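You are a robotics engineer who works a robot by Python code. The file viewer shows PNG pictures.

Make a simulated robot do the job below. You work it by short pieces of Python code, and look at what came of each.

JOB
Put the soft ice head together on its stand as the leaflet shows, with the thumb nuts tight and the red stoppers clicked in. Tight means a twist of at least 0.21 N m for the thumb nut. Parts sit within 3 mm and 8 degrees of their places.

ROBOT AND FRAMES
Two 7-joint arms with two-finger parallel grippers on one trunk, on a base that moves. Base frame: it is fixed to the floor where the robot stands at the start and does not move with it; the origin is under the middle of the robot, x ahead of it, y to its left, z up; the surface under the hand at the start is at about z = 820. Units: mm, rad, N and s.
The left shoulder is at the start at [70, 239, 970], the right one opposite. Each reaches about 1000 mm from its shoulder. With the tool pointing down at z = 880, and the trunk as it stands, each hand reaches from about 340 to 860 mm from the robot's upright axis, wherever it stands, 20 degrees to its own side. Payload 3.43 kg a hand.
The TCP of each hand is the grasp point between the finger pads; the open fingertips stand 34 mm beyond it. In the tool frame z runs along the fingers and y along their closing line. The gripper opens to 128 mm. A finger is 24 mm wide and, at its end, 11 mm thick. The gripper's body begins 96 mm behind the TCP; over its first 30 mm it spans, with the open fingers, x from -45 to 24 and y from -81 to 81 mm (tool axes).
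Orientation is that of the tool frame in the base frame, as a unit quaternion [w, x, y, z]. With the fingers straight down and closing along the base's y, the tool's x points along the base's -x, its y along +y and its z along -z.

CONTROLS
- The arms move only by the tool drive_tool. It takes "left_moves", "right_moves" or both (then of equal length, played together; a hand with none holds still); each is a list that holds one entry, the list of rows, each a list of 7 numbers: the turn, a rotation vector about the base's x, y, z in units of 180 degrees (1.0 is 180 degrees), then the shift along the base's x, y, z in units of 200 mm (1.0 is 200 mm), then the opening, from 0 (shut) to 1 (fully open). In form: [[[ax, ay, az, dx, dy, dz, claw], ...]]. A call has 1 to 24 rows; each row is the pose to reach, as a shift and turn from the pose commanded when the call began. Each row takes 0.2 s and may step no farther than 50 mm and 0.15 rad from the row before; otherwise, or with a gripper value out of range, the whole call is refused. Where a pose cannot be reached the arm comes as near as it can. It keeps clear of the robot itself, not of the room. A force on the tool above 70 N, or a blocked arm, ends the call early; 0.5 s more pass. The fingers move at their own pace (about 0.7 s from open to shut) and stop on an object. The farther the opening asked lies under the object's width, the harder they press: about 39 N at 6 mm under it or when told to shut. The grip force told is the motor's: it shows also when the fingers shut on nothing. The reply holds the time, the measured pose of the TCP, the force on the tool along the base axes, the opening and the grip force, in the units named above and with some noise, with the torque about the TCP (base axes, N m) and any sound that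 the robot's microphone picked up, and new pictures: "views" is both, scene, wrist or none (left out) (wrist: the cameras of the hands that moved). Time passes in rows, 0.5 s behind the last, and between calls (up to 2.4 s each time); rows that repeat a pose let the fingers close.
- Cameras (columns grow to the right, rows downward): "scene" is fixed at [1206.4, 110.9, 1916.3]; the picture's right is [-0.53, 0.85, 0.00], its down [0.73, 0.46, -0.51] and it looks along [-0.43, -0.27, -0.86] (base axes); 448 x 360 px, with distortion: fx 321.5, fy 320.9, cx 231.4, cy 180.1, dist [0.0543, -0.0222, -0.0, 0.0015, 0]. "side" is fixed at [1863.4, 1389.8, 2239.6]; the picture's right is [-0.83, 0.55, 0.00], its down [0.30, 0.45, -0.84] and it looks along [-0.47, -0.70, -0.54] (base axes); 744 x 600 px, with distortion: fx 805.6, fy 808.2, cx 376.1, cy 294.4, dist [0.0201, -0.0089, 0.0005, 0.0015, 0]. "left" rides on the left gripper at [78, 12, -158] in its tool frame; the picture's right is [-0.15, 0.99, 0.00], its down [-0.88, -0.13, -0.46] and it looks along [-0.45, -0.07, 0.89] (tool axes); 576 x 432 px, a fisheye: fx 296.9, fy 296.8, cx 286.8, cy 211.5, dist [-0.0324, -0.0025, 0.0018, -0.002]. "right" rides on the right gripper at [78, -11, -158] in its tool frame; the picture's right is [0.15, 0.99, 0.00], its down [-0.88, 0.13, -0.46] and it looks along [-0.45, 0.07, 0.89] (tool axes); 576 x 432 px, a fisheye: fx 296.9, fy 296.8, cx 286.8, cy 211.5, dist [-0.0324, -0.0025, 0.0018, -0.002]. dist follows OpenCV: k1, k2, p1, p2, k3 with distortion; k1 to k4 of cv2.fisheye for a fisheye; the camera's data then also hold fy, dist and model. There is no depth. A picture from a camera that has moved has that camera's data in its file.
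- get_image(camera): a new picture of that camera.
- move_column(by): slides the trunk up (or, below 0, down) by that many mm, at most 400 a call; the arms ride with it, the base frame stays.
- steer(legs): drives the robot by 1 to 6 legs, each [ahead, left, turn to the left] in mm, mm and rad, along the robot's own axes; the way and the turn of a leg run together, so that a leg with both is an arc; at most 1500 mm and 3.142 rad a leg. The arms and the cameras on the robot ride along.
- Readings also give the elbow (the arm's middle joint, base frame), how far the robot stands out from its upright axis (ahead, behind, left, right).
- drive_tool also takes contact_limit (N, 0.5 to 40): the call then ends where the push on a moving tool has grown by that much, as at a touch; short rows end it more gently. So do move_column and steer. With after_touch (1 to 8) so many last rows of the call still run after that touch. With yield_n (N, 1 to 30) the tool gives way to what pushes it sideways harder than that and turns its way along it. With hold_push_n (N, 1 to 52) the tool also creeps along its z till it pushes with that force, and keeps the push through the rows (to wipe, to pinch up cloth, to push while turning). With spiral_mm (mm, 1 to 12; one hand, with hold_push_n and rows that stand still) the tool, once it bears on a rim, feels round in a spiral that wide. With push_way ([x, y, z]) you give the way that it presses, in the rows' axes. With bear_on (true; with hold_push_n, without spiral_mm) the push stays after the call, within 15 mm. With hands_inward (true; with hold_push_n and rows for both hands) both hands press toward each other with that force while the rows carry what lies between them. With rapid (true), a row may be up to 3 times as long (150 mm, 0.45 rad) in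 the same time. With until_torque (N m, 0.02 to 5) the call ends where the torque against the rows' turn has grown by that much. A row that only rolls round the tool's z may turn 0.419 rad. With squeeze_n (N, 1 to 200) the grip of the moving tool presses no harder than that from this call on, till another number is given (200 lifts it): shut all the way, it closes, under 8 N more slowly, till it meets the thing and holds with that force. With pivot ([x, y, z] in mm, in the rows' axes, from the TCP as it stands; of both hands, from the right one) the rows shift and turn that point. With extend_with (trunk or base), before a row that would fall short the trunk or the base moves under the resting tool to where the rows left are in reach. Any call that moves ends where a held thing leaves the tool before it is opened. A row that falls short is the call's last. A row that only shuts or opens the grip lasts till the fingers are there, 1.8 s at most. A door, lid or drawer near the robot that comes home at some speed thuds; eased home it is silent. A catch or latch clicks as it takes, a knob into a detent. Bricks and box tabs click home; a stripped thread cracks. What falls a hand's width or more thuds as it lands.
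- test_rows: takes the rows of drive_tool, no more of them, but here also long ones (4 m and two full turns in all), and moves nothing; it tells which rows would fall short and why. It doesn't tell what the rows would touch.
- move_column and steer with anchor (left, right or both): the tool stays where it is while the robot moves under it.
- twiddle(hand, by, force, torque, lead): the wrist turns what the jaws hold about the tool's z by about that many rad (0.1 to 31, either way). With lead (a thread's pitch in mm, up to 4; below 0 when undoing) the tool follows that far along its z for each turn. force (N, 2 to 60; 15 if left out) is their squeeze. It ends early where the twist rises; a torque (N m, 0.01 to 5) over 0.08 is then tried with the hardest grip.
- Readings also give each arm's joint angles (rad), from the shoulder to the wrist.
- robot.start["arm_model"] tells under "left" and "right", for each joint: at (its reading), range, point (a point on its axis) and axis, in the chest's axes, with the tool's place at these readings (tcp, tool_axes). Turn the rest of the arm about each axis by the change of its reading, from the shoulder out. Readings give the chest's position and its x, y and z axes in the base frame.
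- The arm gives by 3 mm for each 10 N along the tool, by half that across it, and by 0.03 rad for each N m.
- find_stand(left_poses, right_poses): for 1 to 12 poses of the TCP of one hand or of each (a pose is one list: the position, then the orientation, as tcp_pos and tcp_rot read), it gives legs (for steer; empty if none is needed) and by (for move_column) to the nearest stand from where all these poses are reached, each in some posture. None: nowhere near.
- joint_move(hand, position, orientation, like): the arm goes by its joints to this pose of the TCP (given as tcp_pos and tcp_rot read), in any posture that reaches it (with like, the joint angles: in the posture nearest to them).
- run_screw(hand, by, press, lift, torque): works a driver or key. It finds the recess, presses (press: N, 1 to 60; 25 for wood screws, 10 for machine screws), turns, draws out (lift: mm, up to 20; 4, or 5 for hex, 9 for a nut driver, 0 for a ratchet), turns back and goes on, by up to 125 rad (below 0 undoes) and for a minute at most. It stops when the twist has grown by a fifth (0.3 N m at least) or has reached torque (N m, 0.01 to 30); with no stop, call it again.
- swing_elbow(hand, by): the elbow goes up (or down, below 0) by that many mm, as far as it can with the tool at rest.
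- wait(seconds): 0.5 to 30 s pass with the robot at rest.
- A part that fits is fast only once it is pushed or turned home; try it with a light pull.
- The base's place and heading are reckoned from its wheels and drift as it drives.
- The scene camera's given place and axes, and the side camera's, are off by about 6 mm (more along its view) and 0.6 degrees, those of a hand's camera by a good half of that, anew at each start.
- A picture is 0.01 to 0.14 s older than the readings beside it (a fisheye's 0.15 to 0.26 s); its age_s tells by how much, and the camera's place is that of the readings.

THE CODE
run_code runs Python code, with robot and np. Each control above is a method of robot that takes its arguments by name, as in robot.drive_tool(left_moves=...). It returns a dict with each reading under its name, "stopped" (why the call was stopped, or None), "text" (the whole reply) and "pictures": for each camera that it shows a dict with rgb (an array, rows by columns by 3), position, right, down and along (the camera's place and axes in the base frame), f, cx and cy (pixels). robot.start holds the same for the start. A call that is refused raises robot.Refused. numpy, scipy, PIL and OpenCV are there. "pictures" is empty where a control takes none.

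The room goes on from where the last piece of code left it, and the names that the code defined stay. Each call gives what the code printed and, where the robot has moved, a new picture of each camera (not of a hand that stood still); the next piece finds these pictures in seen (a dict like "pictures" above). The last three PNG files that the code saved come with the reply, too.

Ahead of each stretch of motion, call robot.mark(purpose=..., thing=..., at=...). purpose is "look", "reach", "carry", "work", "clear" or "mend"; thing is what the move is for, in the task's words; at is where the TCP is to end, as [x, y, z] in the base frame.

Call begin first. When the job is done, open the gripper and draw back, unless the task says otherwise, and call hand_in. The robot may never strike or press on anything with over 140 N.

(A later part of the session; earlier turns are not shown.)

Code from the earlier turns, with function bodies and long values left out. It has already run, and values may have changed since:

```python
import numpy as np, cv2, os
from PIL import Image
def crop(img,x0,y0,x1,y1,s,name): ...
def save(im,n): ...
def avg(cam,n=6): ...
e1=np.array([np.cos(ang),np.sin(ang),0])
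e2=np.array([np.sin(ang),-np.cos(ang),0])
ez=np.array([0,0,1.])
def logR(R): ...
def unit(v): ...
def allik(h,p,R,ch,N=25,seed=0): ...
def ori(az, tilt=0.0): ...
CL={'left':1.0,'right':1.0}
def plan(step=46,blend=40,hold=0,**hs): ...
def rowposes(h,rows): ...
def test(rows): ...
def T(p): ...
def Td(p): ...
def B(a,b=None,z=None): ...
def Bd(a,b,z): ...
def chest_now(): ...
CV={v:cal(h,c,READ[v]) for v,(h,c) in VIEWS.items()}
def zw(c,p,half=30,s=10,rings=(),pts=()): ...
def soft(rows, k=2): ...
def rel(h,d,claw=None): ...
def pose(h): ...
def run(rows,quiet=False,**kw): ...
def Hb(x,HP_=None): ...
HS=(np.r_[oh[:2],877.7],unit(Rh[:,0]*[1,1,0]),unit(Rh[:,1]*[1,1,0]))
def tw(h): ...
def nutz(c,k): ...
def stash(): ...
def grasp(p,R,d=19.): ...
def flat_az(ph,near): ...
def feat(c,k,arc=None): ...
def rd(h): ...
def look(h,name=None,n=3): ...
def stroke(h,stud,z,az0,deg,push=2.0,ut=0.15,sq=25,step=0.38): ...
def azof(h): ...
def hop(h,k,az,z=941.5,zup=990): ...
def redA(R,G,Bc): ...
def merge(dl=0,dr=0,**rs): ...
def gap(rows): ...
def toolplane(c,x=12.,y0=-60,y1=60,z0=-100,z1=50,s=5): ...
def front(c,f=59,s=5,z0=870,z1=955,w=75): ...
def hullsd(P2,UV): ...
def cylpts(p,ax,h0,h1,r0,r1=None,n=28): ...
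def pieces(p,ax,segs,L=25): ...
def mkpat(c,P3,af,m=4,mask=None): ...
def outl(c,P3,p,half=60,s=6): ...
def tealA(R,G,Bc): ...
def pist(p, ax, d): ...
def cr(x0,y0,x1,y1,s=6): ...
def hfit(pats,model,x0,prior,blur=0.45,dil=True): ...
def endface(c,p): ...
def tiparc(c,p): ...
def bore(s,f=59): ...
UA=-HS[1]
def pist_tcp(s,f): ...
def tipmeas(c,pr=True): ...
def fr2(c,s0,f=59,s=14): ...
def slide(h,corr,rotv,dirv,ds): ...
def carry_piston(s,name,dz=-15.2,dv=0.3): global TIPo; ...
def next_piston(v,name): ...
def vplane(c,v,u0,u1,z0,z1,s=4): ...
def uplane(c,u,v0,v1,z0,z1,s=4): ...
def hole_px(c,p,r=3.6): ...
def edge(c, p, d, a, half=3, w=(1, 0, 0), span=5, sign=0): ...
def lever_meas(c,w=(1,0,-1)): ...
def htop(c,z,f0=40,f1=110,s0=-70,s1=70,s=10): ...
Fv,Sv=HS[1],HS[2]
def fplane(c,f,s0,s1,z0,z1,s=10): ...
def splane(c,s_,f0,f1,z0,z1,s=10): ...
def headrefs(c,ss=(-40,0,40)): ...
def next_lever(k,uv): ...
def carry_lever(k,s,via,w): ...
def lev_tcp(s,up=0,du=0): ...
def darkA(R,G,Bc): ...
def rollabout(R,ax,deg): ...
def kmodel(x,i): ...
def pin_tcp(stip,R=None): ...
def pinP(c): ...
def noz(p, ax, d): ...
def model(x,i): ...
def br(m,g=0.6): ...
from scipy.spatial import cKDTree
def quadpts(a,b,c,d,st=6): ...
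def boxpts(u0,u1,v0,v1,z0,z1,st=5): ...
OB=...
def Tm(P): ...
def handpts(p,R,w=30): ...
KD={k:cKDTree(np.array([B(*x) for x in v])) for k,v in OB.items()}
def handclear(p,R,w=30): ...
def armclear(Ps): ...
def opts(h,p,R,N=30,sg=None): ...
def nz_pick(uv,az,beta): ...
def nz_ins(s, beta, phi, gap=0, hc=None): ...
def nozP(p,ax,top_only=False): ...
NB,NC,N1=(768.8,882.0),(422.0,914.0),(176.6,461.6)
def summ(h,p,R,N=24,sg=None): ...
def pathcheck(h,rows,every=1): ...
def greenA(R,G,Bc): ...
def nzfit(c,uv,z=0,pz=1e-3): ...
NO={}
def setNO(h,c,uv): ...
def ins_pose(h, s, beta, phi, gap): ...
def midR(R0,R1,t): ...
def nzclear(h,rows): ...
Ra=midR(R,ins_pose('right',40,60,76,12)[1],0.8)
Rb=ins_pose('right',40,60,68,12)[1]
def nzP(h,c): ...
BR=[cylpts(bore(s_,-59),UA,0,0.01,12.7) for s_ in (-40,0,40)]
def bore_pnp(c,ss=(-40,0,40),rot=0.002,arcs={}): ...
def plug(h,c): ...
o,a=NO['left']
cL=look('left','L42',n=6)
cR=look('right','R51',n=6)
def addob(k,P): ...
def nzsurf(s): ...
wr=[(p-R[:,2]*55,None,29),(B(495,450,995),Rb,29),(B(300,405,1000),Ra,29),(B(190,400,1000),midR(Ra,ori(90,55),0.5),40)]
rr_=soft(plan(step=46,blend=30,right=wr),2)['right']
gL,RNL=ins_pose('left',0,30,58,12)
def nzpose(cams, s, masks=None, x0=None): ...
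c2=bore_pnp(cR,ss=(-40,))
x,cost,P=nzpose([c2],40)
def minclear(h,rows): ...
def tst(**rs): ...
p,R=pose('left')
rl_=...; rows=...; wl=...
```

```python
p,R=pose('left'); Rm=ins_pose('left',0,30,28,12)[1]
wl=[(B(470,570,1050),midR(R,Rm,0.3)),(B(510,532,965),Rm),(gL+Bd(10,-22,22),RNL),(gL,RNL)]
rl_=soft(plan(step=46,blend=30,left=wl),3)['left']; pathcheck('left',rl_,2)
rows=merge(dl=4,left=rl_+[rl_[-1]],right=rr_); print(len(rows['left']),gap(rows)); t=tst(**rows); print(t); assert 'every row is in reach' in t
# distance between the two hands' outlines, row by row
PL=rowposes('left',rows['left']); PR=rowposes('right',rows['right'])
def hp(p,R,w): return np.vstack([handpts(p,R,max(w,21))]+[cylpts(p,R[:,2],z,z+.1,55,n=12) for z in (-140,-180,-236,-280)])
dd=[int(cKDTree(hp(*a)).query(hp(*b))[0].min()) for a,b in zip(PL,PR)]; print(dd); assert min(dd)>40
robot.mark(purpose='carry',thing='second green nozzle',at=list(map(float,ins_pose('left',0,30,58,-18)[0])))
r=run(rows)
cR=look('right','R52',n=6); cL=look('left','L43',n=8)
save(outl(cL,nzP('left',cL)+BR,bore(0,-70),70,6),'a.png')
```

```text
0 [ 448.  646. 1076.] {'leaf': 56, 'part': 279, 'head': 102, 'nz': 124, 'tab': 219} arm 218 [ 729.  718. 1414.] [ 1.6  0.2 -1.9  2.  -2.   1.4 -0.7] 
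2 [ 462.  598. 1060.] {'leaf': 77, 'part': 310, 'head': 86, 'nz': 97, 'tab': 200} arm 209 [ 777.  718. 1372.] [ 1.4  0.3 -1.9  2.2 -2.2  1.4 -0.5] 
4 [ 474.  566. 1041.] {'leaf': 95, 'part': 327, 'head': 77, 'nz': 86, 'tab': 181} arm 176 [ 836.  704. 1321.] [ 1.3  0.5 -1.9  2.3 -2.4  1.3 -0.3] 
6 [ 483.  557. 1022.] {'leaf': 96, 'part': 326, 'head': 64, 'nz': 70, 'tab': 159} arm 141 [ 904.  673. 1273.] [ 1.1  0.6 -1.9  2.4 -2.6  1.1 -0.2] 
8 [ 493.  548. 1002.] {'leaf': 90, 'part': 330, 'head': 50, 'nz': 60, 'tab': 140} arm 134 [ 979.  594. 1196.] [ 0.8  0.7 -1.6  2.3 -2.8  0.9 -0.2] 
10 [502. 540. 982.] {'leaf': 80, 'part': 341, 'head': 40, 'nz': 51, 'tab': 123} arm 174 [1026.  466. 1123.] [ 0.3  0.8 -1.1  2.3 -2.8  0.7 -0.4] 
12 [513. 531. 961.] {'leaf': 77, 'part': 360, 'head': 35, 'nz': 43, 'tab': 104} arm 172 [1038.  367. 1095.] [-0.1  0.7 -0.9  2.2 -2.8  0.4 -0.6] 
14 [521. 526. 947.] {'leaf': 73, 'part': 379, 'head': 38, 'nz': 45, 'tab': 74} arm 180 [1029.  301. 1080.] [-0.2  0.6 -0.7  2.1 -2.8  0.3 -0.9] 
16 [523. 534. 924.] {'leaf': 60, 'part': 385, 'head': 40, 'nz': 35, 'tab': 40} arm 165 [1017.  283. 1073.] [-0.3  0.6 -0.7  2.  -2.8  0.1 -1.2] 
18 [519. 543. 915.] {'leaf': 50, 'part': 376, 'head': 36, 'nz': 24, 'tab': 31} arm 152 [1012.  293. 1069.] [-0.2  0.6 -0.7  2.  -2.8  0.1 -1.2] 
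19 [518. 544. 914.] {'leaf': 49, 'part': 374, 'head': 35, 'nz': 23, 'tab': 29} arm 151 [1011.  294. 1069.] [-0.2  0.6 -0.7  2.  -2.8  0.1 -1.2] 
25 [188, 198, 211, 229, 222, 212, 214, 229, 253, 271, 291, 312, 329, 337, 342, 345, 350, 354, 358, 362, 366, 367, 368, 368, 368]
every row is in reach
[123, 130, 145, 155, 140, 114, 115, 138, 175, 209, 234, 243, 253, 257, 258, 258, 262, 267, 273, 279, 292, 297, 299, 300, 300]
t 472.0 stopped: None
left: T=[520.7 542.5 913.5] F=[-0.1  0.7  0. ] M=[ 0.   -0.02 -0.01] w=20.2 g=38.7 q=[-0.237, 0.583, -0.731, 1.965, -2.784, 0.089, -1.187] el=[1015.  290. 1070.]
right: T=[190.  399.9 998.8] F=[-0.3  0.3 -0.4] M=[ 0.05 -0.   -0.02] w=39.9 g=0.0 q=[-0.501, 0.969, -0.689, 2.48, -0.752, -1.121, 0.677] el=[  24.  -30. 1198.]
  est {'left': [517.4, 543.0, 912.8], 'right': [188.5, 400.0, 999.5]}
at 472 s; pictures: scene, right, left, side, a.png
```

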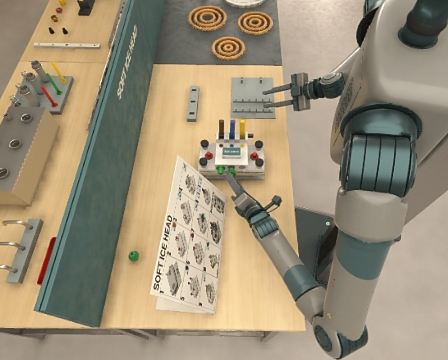

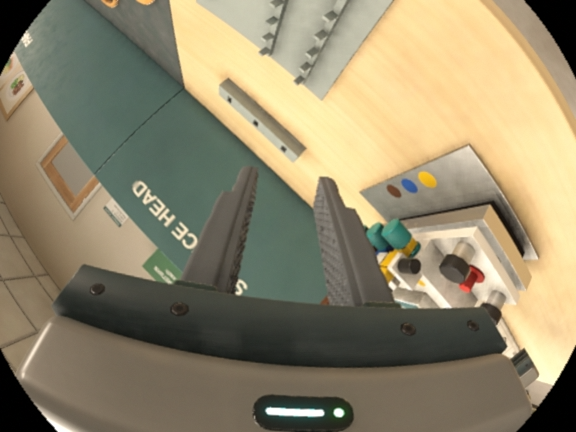

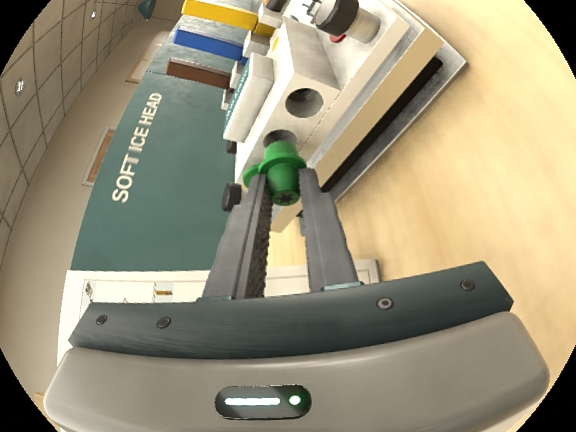

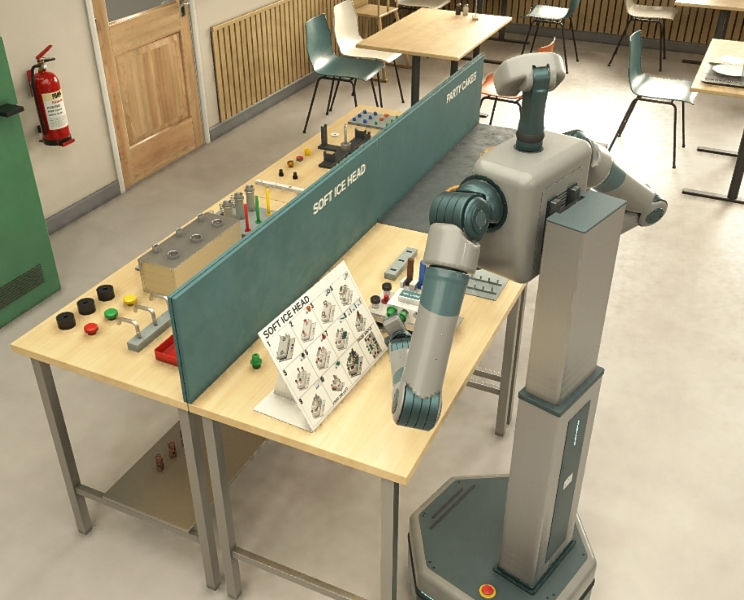

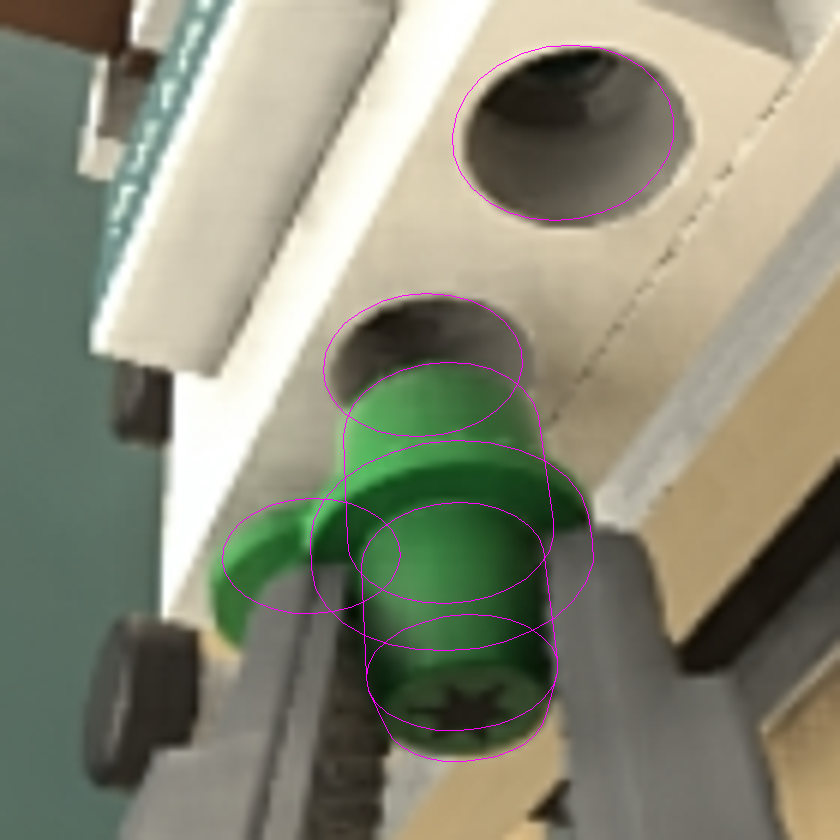

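```python
print(plug('left',cL)); c2=bore_pnp(cL,ss=(-40,0),arcs={0:(55,240)},rot=0.002); print(plug('left',c2))
def inhand(h,c):
    pt,Rt=c['tool']; o,a=NO[h]; Y=Rt[:,1]; p0=pt+Rt@o; A=Rt@a
    d=unit(p0+A*20-np.array(c['position'])); N=np.cross(d,Y)
    l=[sg*12+edge(c,p0+A*8+Y*sg*12,Y,A,w=(1,-1,0),span=3,half=2.5) for sg in (1,-1)]
    print('plug sides',np.round(l,2),'centre',round(sum(l)/2,2),'Y',Td(Y).round(2))
inhand('left',cL)
print('rear face top edge z',[round(48+edge(c2,Hb((-59,s_,48),HS),ez,Sv,w=(1,1,1),span=5,half=2.5),2) for s_ in (-45,-20,10)])
print('near side edge s',round(-60+edge(c2,Hb((-59,-60,28),HS),Sv,ez,w=(1,1,1),span=6,half=3),2))
save(outl(c2,nzP('left',c2)+BR,bore(-10,-65),70,6),'a.png')
```

```text
(array([-71.03,  -1.35,  29.29]), array([-0.24,  0.27]))
  bore [-59.   -39.94  28.61] 13.03 0.08
  bore [-59.    -0.03  28.95] 12.7 0.13
shift [-0.27  0.15  1.58] [ 0.04 -0.01  0.02] res 0.15
(array([-70.76,  -1.18,  30.88]), array([-0.27,  0.26]))
plug sides [ 12.54 -13.89] centre -0.67 Y [ 0.   -0.53 -0.85]
rear face top edge z [47.69, 47.74, 47.89]
near side edge s -59.94
at 472 s; pictures: a.png
```

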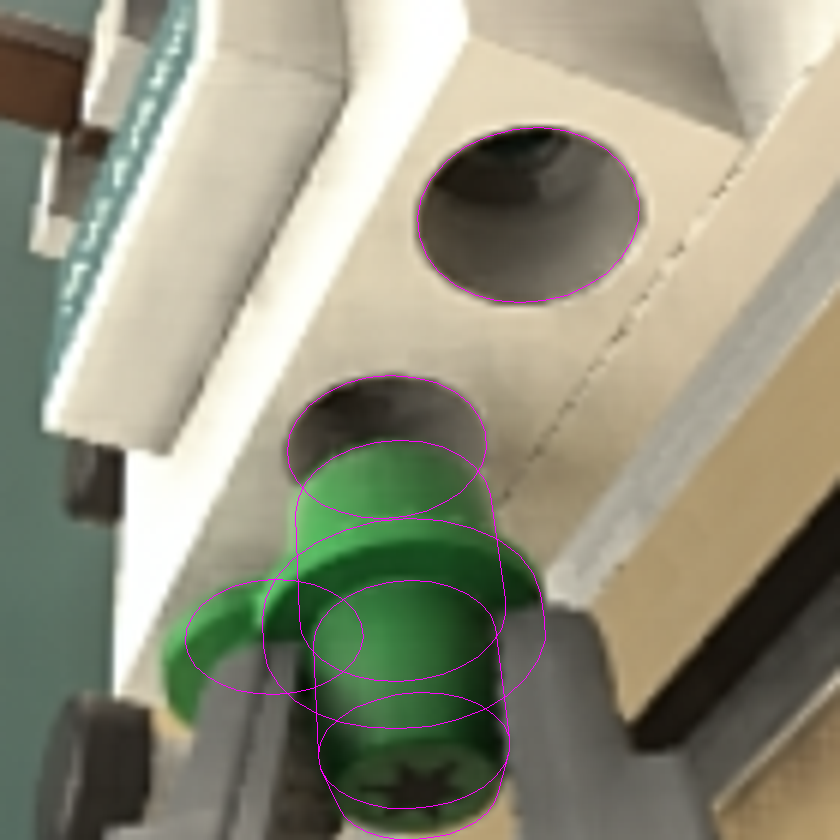

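```python
def crp(c,x0=250,y0=132,w=70,h=84,s=9): return br(np.array(Image.fromarray(c['rgb'][y0:y0+h,x0:x0+w]).resize((w*s,h*s),Image.BICUBIC)),0.7)
ims=[crp(CV[k]) for k in ['L38','L42','L43']]
m=np.hstack(ims)
for y in range(0,m.shape[0],90): cv2.line(m,(0,y),(m.shape[1],y),(255,0,255),1)
save(m,'a.png')
```

```text
at 472 s; pictures: a.png
```

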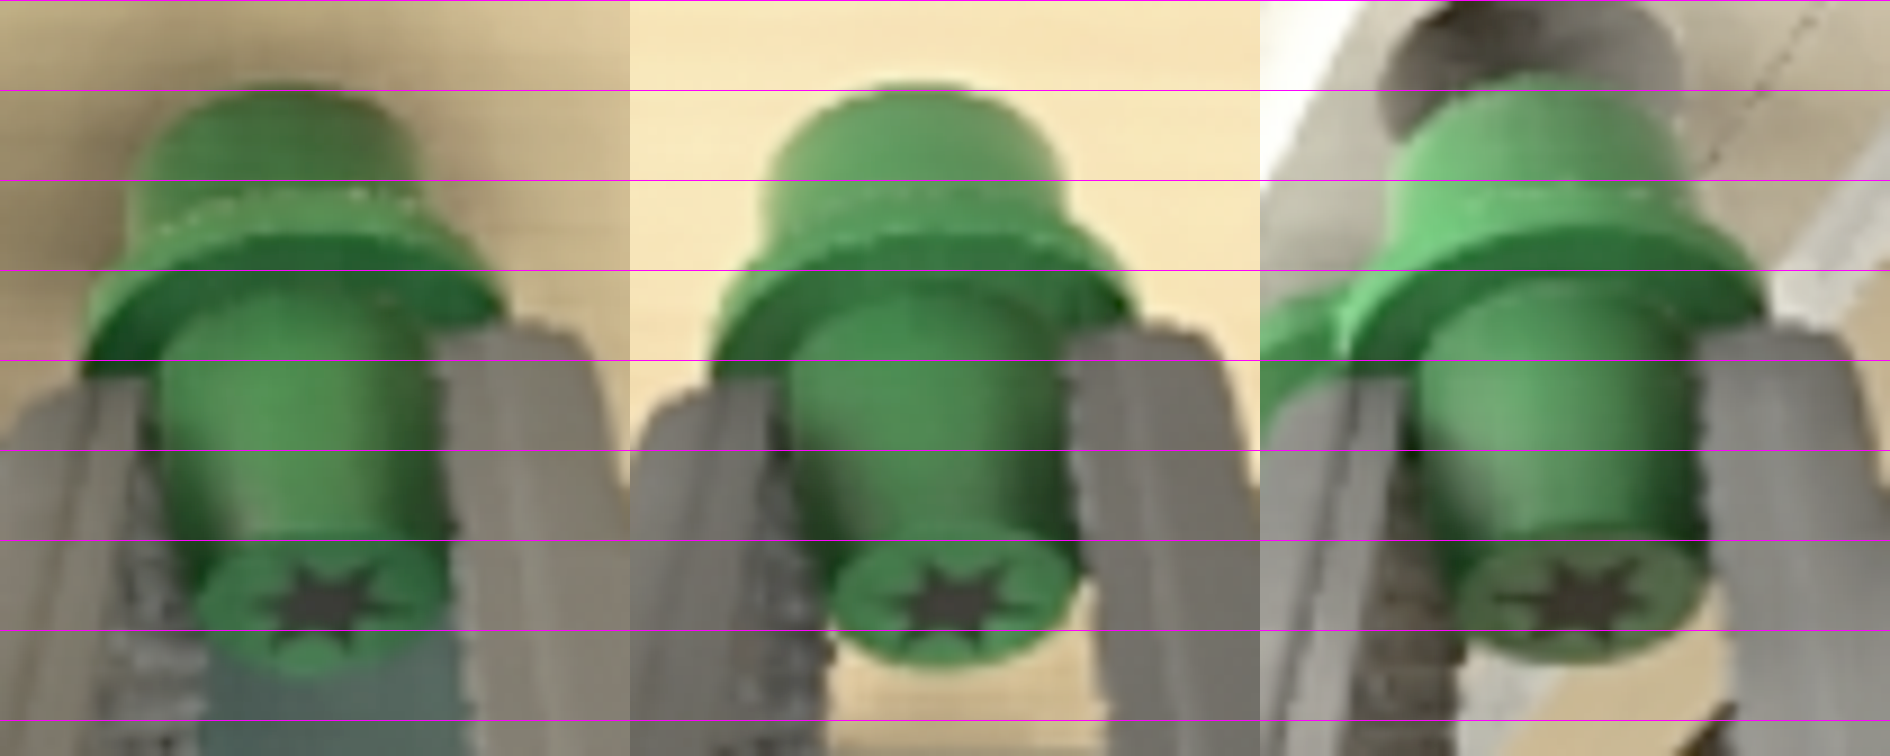

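```python
robot.mark(purpose='work',thing='second green nozzle',at=list(map(float,ins_pose('left',0,30,58,-18)[0])))
rows=slide('left',(0,1.15,-0.8),[0,0,0],-UA,[3,6,9,11.5,14,17,21,25,28,30.5,32.5]); print(tst(left=rows))
r=run({'left':rows},contact_limit=10)
cL=look('left','L44',n=6); print(plug('left',cL)); c2=bore_pnp(cL,ss=(-40,)); print(plug('left',c2))
save(np.hstack([outl(c2,nzP('left',c2),bore(-10,-65),70,6),crp(cL,s=10)]),'a.png')
```

```text
every row is in reach
t 474.6 stopped: None
left: T=[491.  544.6 914. ] F=[7.5 0.4 3. ] M=[-0.04 -0.04 -0.03] w=20.2 g=39.4 q=[-0.244, 0.483, -0.689, 1.943, -2.519, 0.154, -1.515] el=[ 980.  273. 1054.]
  est {'left': [487.4, 543.8, 912.9]}
(array([-41.66,   0.31,  29.43]), array([-0.34,  0.12]))
  bore [-59.   -39.73  30.  ] 12.94 0.07
shift [-0.25 -0.08  0.36] [ 0. -0.  0.] res 0.01
(array([-41.41,   0.23,  29.79]), array([-0.34,  0.12]))
at 475 s; pictures: scene, left, side, a.png
```

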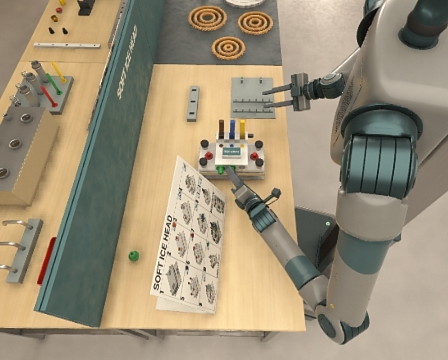

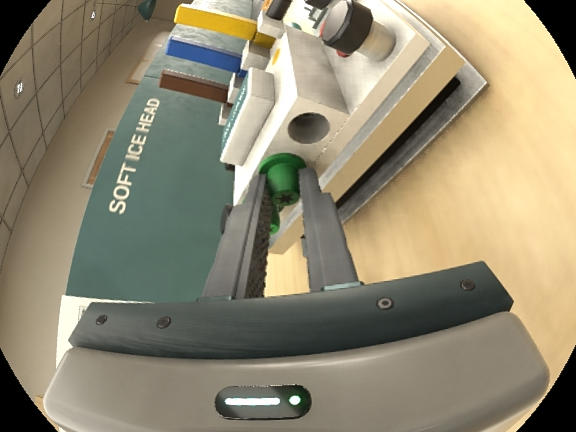

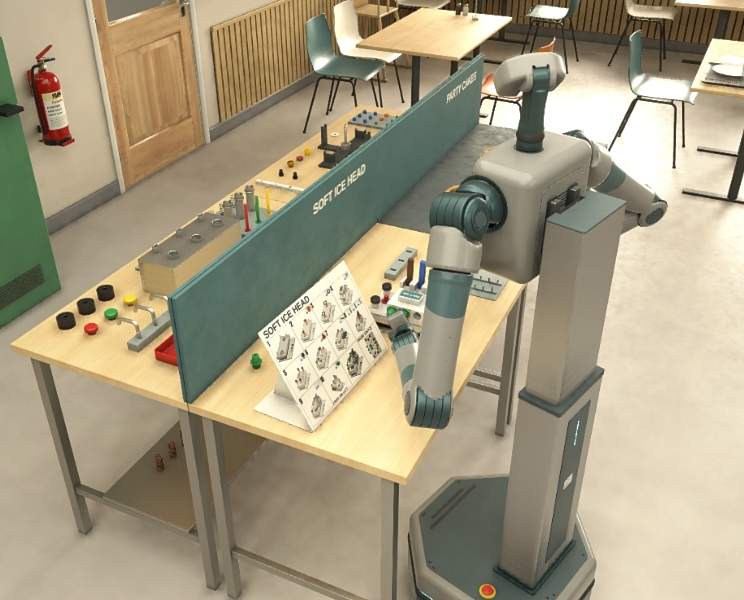

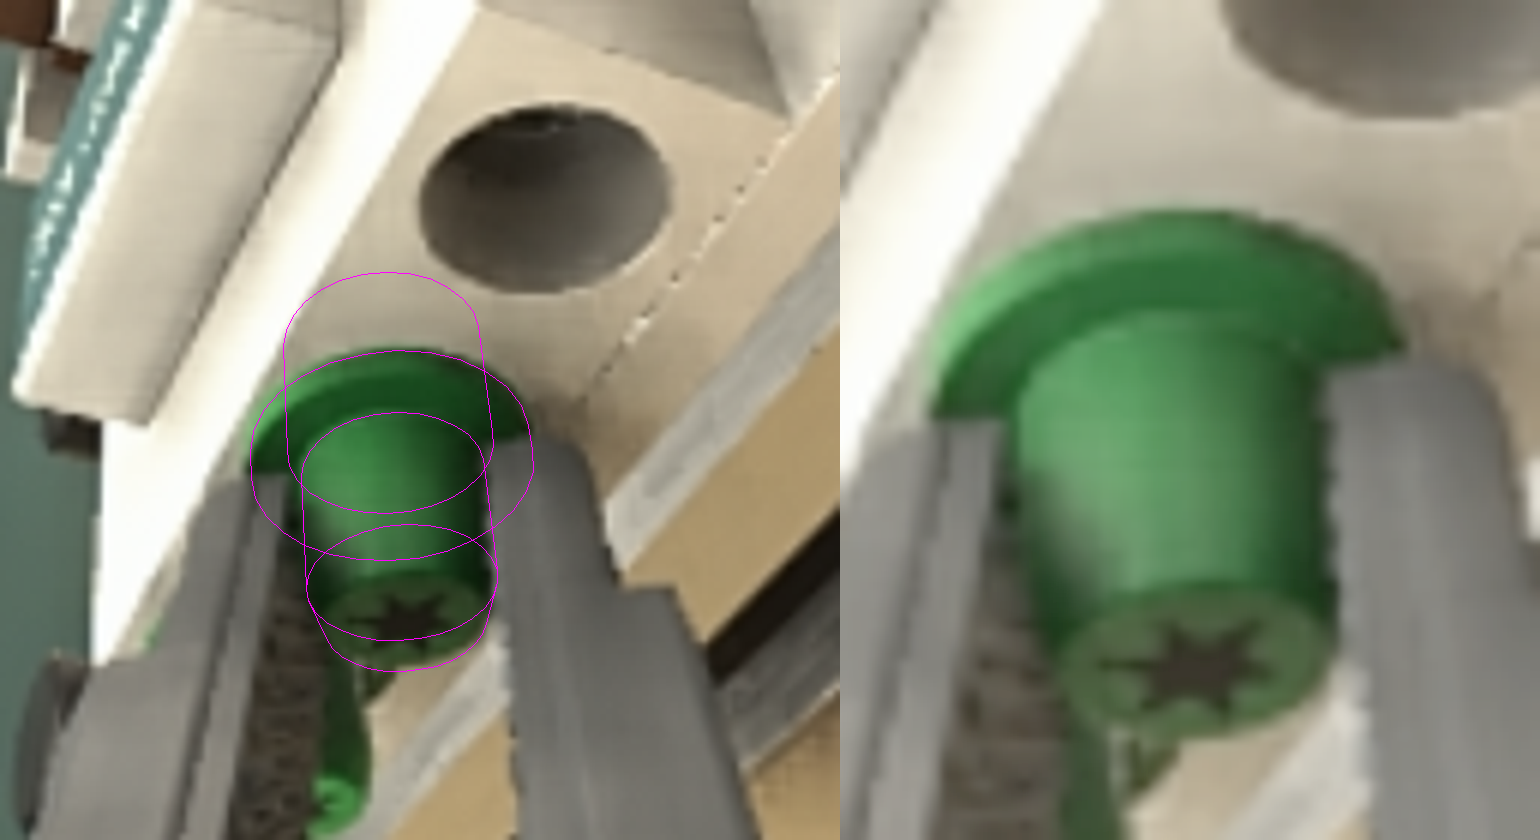

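```python
OB['part'][:,1]=951.5; KD['part']=cKDTree(np.array([B(*x) for x in OB['part']]))
addob('nz',np.vstack([nzsurf(40),nzsurf(0)]))
for az,beta in [(70,15),(62,18),(55,20)]:
    p_,R_,hc=nz_pick(NB,az,beta); print(az,beta,handclear(p_,R_,32),summ('left',p_,R_,sg=1))
    p2,R2=nz_ins(-40,beta,46); print('   ins',handclear(p2,R2,28))
gB,RB_,hcB=nz_pick(NB,62,18)
CLs=dict(CL); CL['left']=28/128
p,R=pose('left'); Rw=ori(80,20); Rm=ins_pose('left',0,30,28,12)[1]
wl=[(p+UA*28-R[:,2]*12,None,28),(B(522,532,968),Rm),(B(470,575,1052),midR(Rw,Rm,0.3)),(B(452,690,1095),ori(76,18)),(B(520,830,1100),ori(68,18),32),(B(740,866,1040),RB_,32),(gB+Bd(-2,-4,70),RB_,32)]
rl_=soft(plan(step=46,blend=[12,30,40,50,60,50],left=wl),3)['left']; CL.update(CLs); pathcheck('left',rl_); print(tst(left=rl_))
```

```text
70 15 {'leaf': 20, 'part': 30, 'head': 269, 'nz': 281, 'tab': 23} best m=0.26 el=[ 949.  550. 1134.] cl=-18 q=[ 0.5  0.6 -0.7  1.4 -2.6  1.4 -2.1] | hi el=[ 949.  550. 1134.] m=0.26 cl=-18 | min cl=-30
   ins {'leaf': 63, 'part': 372, 'head': 6, 'nz': 4, 'tab': 21}
62 18 {'leaf': 17, 'part': 26, 'head': 251, 'nz': 267, 'tab': 23} best m=0.20 el=[ 945.  551. 1133.] cl=-21 q=[ 0.5  0.6 -0.7  1.4 -2.7  1.5 -1.9] | hi el=[ 945.  551. 1133.] m=0.20 cl=-21 | min cl=-30
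   ins {'leaf': 70, 'part': 377, 'head': 6, 'nz': 4, 'tab': 25}
55 20 {'leaf': 15, 'part': 22, 'head': 239, 'nz': 259, 'tab': 23} best m=0.16 el=[ 940.  556. 1135.] cl=-23 q=[ 0.6  0.6 -0.8  1.4 -2.7  1.5 -1.7] | hi el=[ 940.  556. 1135.] m=0.16 cl=-23 | min cl=-30
   ins {'leaf': 74, 'part': 380, 'head': 6, 'nz': 4, 'tab': 29}
0 [510. 541. 914.] {'leaf': 56, 'part': 373, 'head': 27, 'nz': 4, 'tab': 30} arm 154 [ 997.  276. 1061.] [-0.3  0.5 -0.7  2.  -2.5  0.1 -1.5] 
1 [524. 538. 926.] {'leaf': 54, 'part': 370, 'head': 41, 'nz': 18, 'tab': 48} arm 162 [1010.  273. 1068.] [-0.3  0.6 -0.6  2.  -2.4  0.2 -1.4] 
2 [523. 536. 940.] {'leaf': 60, 'part': 363, 'head': 40, 'nz': 23, 'tab': 70} arm 167 [1007.  268. 1067.] [-0.3  0.5 -0.6  2.1 -2.4  0.4 -1.4] 
3 [523. 534. 953.] {'leaf': 66, 'part': 357, 'head': 40, 'nz': 29, 'tab': 92} arm 170 [1003.  269. 1064.] [-0.3  0.5 -0.5  2.1 -2.4  0.5 -1.3] 
4 [520. 534. 969.] {'leaf': 74, 'part': 349, 'head': 45, 'nz': 36, 'tab': 112} arm 171 [ 994.  279. 1059.] [-0.3  0.5 -0.5  2.2 -2.4  0.7 -1.1] 
5 [514. 538. 980.] {'leaf': 78, 'part': 341, 'head': 47, 'nz': 38, 'tab': 121} arm 174 [ 981.  302. 1052.] [-0.2  0.5 -0.5  2.3 -2.4  0.9 -1.1] 
6 [508. 543. 990.] {'leaf': 81, 'part': 334, 'head': 50, 'nz': 41, 'tab': 128} arm 178 [ 967.  330. 1047.] [-0.1  0.5 -0.6  2.3 -2.5  1.1 -1.1] 
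7 [503. 548. 999.] {'leaf': 85, 'part': 328, 'head': 53, 'nz': 45, 'tab': 136} arm 183 [ 950.  362. 1044.] [-0.   0.5 -0.6  2.3 -2.5  1.2 -1.1] 
8 [ 497.  553. 1009.] {'leaf': 89, 'part': 324, 'head': 58, 'nz': 51, 'tab': 145} arm 188 [ 929.  395. 1044.] [ 0.1  0.4 -0.7  2.3 -2.6  1.4 -1.1] 
9 [ 491.  558. 1019.] {'leaf': 92, 'part': 321, 'head': 63, 'nz': 60, 'tab': 154} arm 193 [ 906.  429. 1046.] [ 0.2  0.4 -0.7  2.4 -2.6  1.5 -1.1] 
10 [ 485.  563. 1028.] {'leaf': 92, 'part': 320, 'head': 70, 'nz': 69, 'tab': 164} arm 168 [ 879.  461. 1052.] [ 0.3  0.4 -0.8  2.4 -2.6  1.7 -1.1] 
11 [ 479.  568. 1038.] {'leaf': 92, 'part': 319, 'head': 77, 'nz': 77, 'tab': 175} arm 146 [ 851.  490. 1061.] [ 0.4  0.3 -0.9  2.3 -2.6  1.8 -1.1] 
12 [ 473.  574. 1047.] {'leaf': 90, 'part': 318, 'head': 81, 'nz': 85, 'tab': 186} arm 127 [ 823.  518. 1073.] [ 0.5  0.3 -0.9  2.3 -2.6  1.9 -1.1] 
13 [ 467.  593. 1058.] {'leaf': 79, 'part': 305, 'head': 87, 'nz': 97, 'tab': 197} arm 95 [ 812.  579. 1119.] [ 0.7  0.3 -1.1  2.2 -2.5  2.  -1. ] 
14 [ 462.  625. 1071.] {'leaf': 60, 'part': 280, 'head': 97, 'nz': 111, 'tab': 211} arm 79 [ 796.  625. 1168.] [ 0.8  0.3 -1.2  2.1 -2.4  2.  -1. ] 
15 [ 457.  659. 1083.] {'leaf': 43, 'part': 254, 'head': 116, 'nz': 134, 'tab': 225} arm 90 [ 779.  656. 1212.] [ 1.   0.3 -1.3  2.  -2.3  2.  -1.1] 
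16 [ 461.  702. 1094.] {'leaf': 29, 'part': 217, 'head': 138, 'nz': 166, 'tab': 237} arm 108 [ 773.  672. 1241.] [ 1.1  0.3 -1.3  1.9 -2.3  2.  -1.2] 
17 [ 478.  743. 1097.] {'leaf': 20, 'part': 175, 'head': 157, 'nz': 197, 'tab': 240} arm 118 [ 788.  679. 1254.] [ 1.1  0.3 -1.3  1.8 -2.3  1.9 -1.3] 
18 [ 497.  783. 1098.] {'leaf': 42, 'part': 134, 'head': 183, 'nz': 231, 'tab': 242} arm 126 [ 805.  682. 1263.] [ 1.1  0.4 -1.3  1.8 -2.3  1.9 -1.3] 
19 [ 525.  817. 1096.] {'leaf': 71, 'part': 98, 'head': 212, 'nz': 262, 'tab': 240} arm 132 [ 826.  684. 1269.] [ 1.1  0.4 -1.2  1.7 -2.3  1.8 -1.4] 
20 [ 563.  836. 1088.] {'leaf': 84, 'part': 75, 'head': 235, 'nz': 286, 'tab': 231} arm 135 [ 858.  679. 1270.] [ 1.1  0.5 -1.2  1.7 -2.3  1.8 -1.4] 
21 [ 606.  844. 1077.] {'leaf': 82, 'part': 63, 'head': 255, 'nz': 300, 'tab': 220} arm 137 [ 895.  670. 1268.] [ 1.1  0.6 -1.2  1.7 -2.3  1.8 -1.4] 
22 [ 648.  851. 1065.] {'leaf': 73, 'part': 53, 'head': 280, 'nz': 305, 'tab': 209} arm 139 [ 929.  659. 1268.] [ 1.1  0.7 -1.2  1.8 -2.3  1.7 -1.5] 
23 [ 690.  858. 1054.] {'leaf': 65, 'part': 45, 'head': 294, 'nz': 313, 'tab': 197} arm 137 [ 962.  645. 1270.] [ 1.   0.7 -1.2  1.8 -2.3  1.7 -1.5] 
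24 [ 729.  864. 1034.] {'leaf': 54, 'part': 38, 'head': 302, 'nz': 319, 'tab': 178} arm 126 [ 988.  631. 1268.] [ 1.   0.8 -1.2  1.7 -2.3  1.6 -1.5] 
25 [751. 869. 997.] {'leaf': 22, 'part': 33, 'head': 292, 'nz': 308, 'tab': 140} arm 97 [ 998.  619. 1258.] [ 0.9  0.8 -1.2  1.7 -2.3  1.5 -1.6] 
26 [759. 871. 965.] {'leaf': 1, 'part': 31, 'head': 280, 'nz': 296, 'tab': 108} arm 71 [ 997.  613. 1246.] [ 0.9  0.8 -1.2  1.6 -2.3  1.4 -1.6] 
27 [762. 871. 956.] {'leaf': 3, 'part': 31, 'head': 277, 'nz': 293, 'tab': 99} arm 63 [ 997.  612. 1243.] [ 0.9  0.8 -1.2  1.6 -2.4  1.4 -1.6] 
28 [763. 871. 951.] {'leaf': 1, 'part': 30, 'head': 276, 'nz': 292, 'tab': 95} arm 60 [ 996.  611. 1242.] [ 0.9  0.8 -1.2  1.6 -2.4  1.4 -1.6] 
29 [763. 871. 950.] {'leaf': 1, 'part': 30, 'head': 276, 'nz': 291, 'tab': 93} arm 58 [ 996.  611. 1241.] [ 0.9  0.8 -1.2  1.6 -2.4  1.4 -1.6] 
every row is in reach
at 475 s; pictures: scene, side
```

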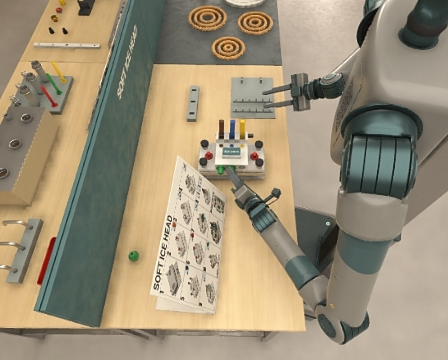

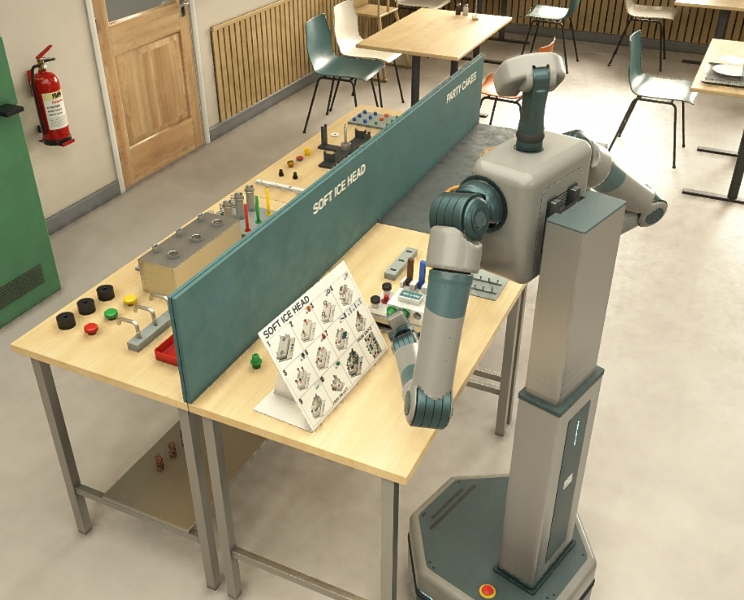

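```python
gB,RB_,hcB=nz_pick(NB,80,13)
CLs=dict(CL); CL['left']=28/128
p,R=pose('left')
def toB(): return [(p+UA*28-R[:,2]*12,None,28),(B(522,532,968),Rm),(B(465,580,1055),midR(Rw,Rm,0.3)),(B(440,720,1105),ori(80,12)),(B(520,840,1110),ori(82,6),32),(B(755,876,1060),ori(84,4),32),(B(768,878,960),ori(84,4),32)]
rl_=soft(plan(step=46,blend=[12,30,40,50,60,50],left=toB()),3)['left']
full=soft(plan(step=46,blend=[12,30,40,50,60,50,20],left=toB()+[(gB+Bd(0,2,22),ori(81,11)),(gB,RB_)]),3)['left']; CL.update(CLs)
import io,contextlib
buf=io.StringIO()
with contextlib.redirect_stdout(buf): pathcheck('left',full)
print('\n'.join(buf.getvalue().split('\n')[12:])); print(len(rl_),tst(left=full))
o=allik('left',gB,RB_,chest_now(),50)
for m,q,Ps in sorted([x for x in o if x[1][5]>0 and x[1][2]<0],key=lambda x:x[2][3][2]): print(round(m,2),T(Ps[3]).round(),armclear(Ps))
```

```text
Traceback (most recent call last):
  File "code188", line 6, in <module>
    full=soft(plan(step=46,blend=[12,30,40,50,60,50,20],left=toB()+[(gB+Bd(0,2,22),ori(81,11)),(gB,RB_)]),3)['left']; CL.update(CLs)
              ~~~~^^^^^^^^^^^^^^^^^^^^^^^^^^^^^^^^^^^^^^^^^^^^^^^^^^^^^^^^^^^^^^^^^^^^^^^^^^^^^^^^^^^^^^^
  File "code10", line 41, in plan
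    Dn={h:dense(h,w,blend) for h,w in hs.items()}
          ~~~~~^^^^^^^^^^^
  File "code10", line 21, in dense
    l0,l1=ln(W[i]-W[i-1]),ln(W[i+1]-W[i]); bl=blend[i-1] if hasattr(blend,'__len__') else blend
                                              ~~~~~^^^^^
IndexError: list index out of range
at 475 s; pictures: none, as the robot has not moved
```

```python
CL['left']=28/128
full=soft(plan(step=46,blend=[12,30,40,50,60,50,20,10],left=toB()+[(gB+Bd(0,2,22),ori(81,11)),(gB,RB_)]),3)['left']; CL.update(CLs); print(CL)
import io,contextlib
buf=io.StringIO()
with contextlib.redirect_stdout(buf): pathcheck('left',full)
print('\n'.join(buf.getvalue().split('\n')[12:])); print(len(rl_),tst(left=full))
o=allik('left',gB,RB_,chest_now(),50)
for m,q,Ps in sorted([x for x in o if x[1][5]>0 and x[1][2]<0],key=lambda x:x[2][3][2]): print(round(m,2),T(Ps[3]).round(),armclear(Ps))
```

```text
{'left': 0.0, 'right': 0.3125}
12 [ 468.  579. 1051.] {'leaf': 89, 'part': 313, 'head': 82, 'nz': 88, 'tab': 189} arm 123 [ 817.  524. 1076.] [ 0.5  0.3 -0.9  2.3 -2.6  1.9 -1.1] 
13 [ 461.  603. 1063.] {'leaf': 76, 'part': 294, 'head': 90, 'nz': 100, 'tab': 202} arm 94 [ 805.  580. 1120.] [ 0.7  0.3 -1.   2.2 -2.5  2.  -1.1] 
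14 [ 454.  643. 1078.] {'leaf': 57, 'part': 259, 'head': 105, 'nz': 120, 'tab': 218} arm 79 [ 789.  622. 1163.] [ 0.8  0.3 -1.1  2.1 -2.4  2.  -1.2] 
15 [ 447.  685. 1092.] {'leaf': 47, 'part': 225, 'head': 128, 'nz': 151, 'tab': 234} arm 86 [ 773.  651. 1203.] [ 1.   0.3 -1.1  1.9 -2.3  2.  -1.3] 
16 [ 451.  727. 1103.] {'leaf': 43, 'part': 188, 'head': 152, 'nz': 186, 'tab': 246} arm 100 [ 768.  666. 1230.] [ 1.   0.3 -1.1  1.8 -2.2  1.9 -1.4] 
17 [ 471.  767. 1107.] {'leaf': 41, 'part': 149, 'head': 174, 'nz': 218, 'tab': 251} arm 111 [ 785.  674. 1245.] [ 1.1  0.3 -1.1  1.7 -2.2  1.9 -1.5] 
18 [ 496.  803. 1108.] {'leaf': 69, 'part': 112, 'head': 198, 'nz': 248, 'tab': 252} arm 120 [ 805.  679. 1255.] [ 1.1  0.4 -1.1  1.6 -2.2  1.9 -1.7] 
19 [ 530.  832. 1106.] {'leaf': 95, 'part': 83, 'head': 221, 'nz': 273, 'tab': 250} arm 127 [ 830.  680. 1262.] [ 1.1  0.4 -1.1  1.6 -2.1  1.8 -1.8] 
20 [ 571.  848. 1099.] {'leaf': 107, 'part': 65, 'head': 241, 'nz': 292, 'tab': 244} arm 130 [ 863.  676. 1263.] [ 1.1  0.5 -1.   1.6 -2.1  1.8 -1.8] 
21 [ 614.  854. 1090.] {'leaf': 109, 'part': 55, 'head': 261, 'nz': 306, 'tab': 235} arm 133 [ 898.  666. 1262.] [ 1.   0.6 -1.   1.6 -2.1  1.8 -1.9] 
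22 [ 657.  861. 1081.] {'leaf': 113, 'part': 46, 'head': 286, 'nz': 326, 'tab': 226} arm 138 [ 932.  655. 1263.] [ 1.   0.7 -1.   1.6 -2.1  1.7 -2. ] 
23 [ 700.  868. 1072.] {'leaf': 116, 'part': 37, 'head': 316, 'nz': 350, 'tab': 216} arm 127 [ 962.  643. 1265.] [ 1.   0.7 -1.   1.6 -2.1  1.7 -2. ] 
24 [ 740.  874. 1055.] {'leaf': 113, 'part': 31, 'head': 344, 'nz': 373, 'tab': 200} arm 109 [ 987.  630. 1265.] [ 1.   0.8 -1.   1.6 -2.1  1.6 -2.1] 
25 [ 760.  877. 1017.] {'leaf': 78, 'part': 28, 'head': 349, 'nz': 380, 'tab': 161} arm 78 [ 995.  619. 1254.] [ 0.9  0.8 -1.   1.5 -2.1  1.6 -2.2] 
26 [766. 878. 973.] {'leaf': 38, 'part': 27, 'head': 332, 'nz': 362, 'tab': 117} arm 53 [ 991.  612. 1238.] [ 0.9  0.8 -1.   1.5 -2.1  1.5 -2.2] 
27 [768. 878. 928.] {'leaf': 13, 'part': 31, 'head': 313, 'nz': 331, 'tab': 72} arm 48 [ 989.  601. 1218.] [ 0.8  0.8 -1.   1.4 -2.2  1.4 -2.2] 
28 [768. 878. 895.] {'leaf': 15, 'part': 36, 'head': 299, 'nz': 307, 'tab': 39} arm 17 [ 986.  591. 1202.] [ 0.7  0.8 -1.1  1.4 -2.3  1.3 -2.1] 
29 [768. 877. 886.] {'leaf': 17, 'part': 37, 'head': 293, 'nz': 301, 'tab': 29} arm 8 [ 984.  588. 1198.] [ 0.7  0.7 -1.1  1.4 -2.3  1.3 -2.1] 
30 [768. 877. 881.] {'leaf': 19, 'part': 38, 'head': 291, 'nz': 298, 'tab': 25} arm 4 [ 984.  587. 1196.] [ 0.7  0.7 -1.1  1.4 -2.3  1.3 -2.1] 
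31 [768. 877. 879.] {'leaf': 19, 'part': 39, 'head': 290, 'nz': 297, 'tab': 23} arm 2 [ 983.  587. 1195.] [ 0.7  0.7 -1.1  1.4 -2.3  1.3 -2.1] 

30 every row is in reach
0.05 [ 888.  513. 1082.] -31
0.09 [ 899.  517. 1089.] -29
0.17 [ 919.  527. 1102.] -25
0.17 [ 919.  527. 1102.] -25
0.33 [ 954.  550. 1137.] -16
0.14 [ 921.  693. 1375.] 43
0.05 [ 908.  698. 1385.] 44
0.05 [ 908.  698. 1385.] 44
0.05 [ 908.  698. 1385.] 44
0.05 [ 908.  698. 1385.] 44
at 475 s; pictures: scene, side
```

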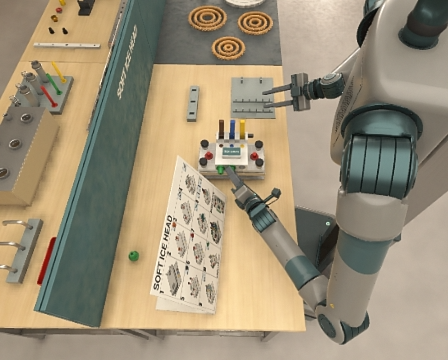

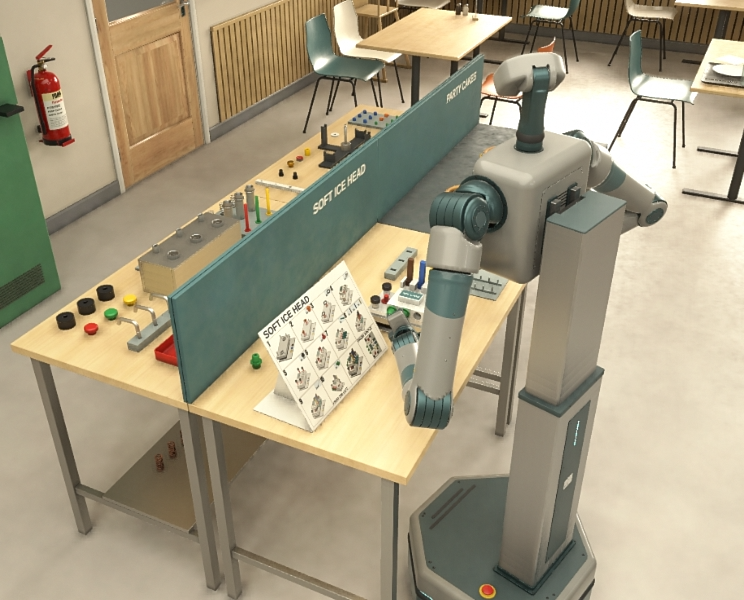

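```python
robot.mark(purpose='clear',thing='second green nozzle',at=list(map(float,pose('left')[0]+UA*30)))
r=run({'left':[rel('left',(1.6,0,0.5)),rel('left',(1.6,0,0.5),28)]},quiet=True)
p,R=pose('left')
rl_=soft(plan(step=46,blend=[12,30,40,50,60,50],left=toB()),3)['left']; rl_+=[rl_[-1]]
t=tst(left=rl_); print(t,minclear('left',rl_)); assert 'every row is in reach' in t
robot.mark(purpose='reach',thing='third green nozzle',at=list(map(float,gB)))
r=run({'left':rl_})
cL=look('left','L45',n=8); xB,cost=nzfit(cL,NB); xB,cost=nzfit(cL,xB[:2]); print(xB.round(2),cost)
print('partition foot',[round(951+edge(cL,B(u,951,820),e2,e1,half=12,w=(1,0,0),span=8),1) for u in (680,700,850,870)])
csc=avg('scene'); cs=avg('side')
save(outl(cL,nozP(B(*xB[:2],820),ez),B(*NB,845),40,8),'a.png'); crop(cs['rgb'],360,270,470,350,8,'b.png')
```

```text
every row is in reach {'leaf': 30, 'part': 27, 'head': 29, 'nz': 6, 'tab': 30}
t 483.1 stopped: None
left: T=[772.1 880.2 959.9] F=[ 0.3 -0.2  0.4] M=[ 0.    0.   -0.06] w=32.3 g=0.1 q=[1.054, 0.857, -1.389, 1.461, -1.941, 1.285, -2.135] el=[1004.  634. 1288.]
  est {'left': [768.9, 877.8, 959.7]}
[766.14 881.67  -0.     0.24] 0.14135471330096044
partition foot [952.7, 952.3, 954.0, 953.9]
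at 483 s; pictures: scene, left, side, a.png, b.png
```

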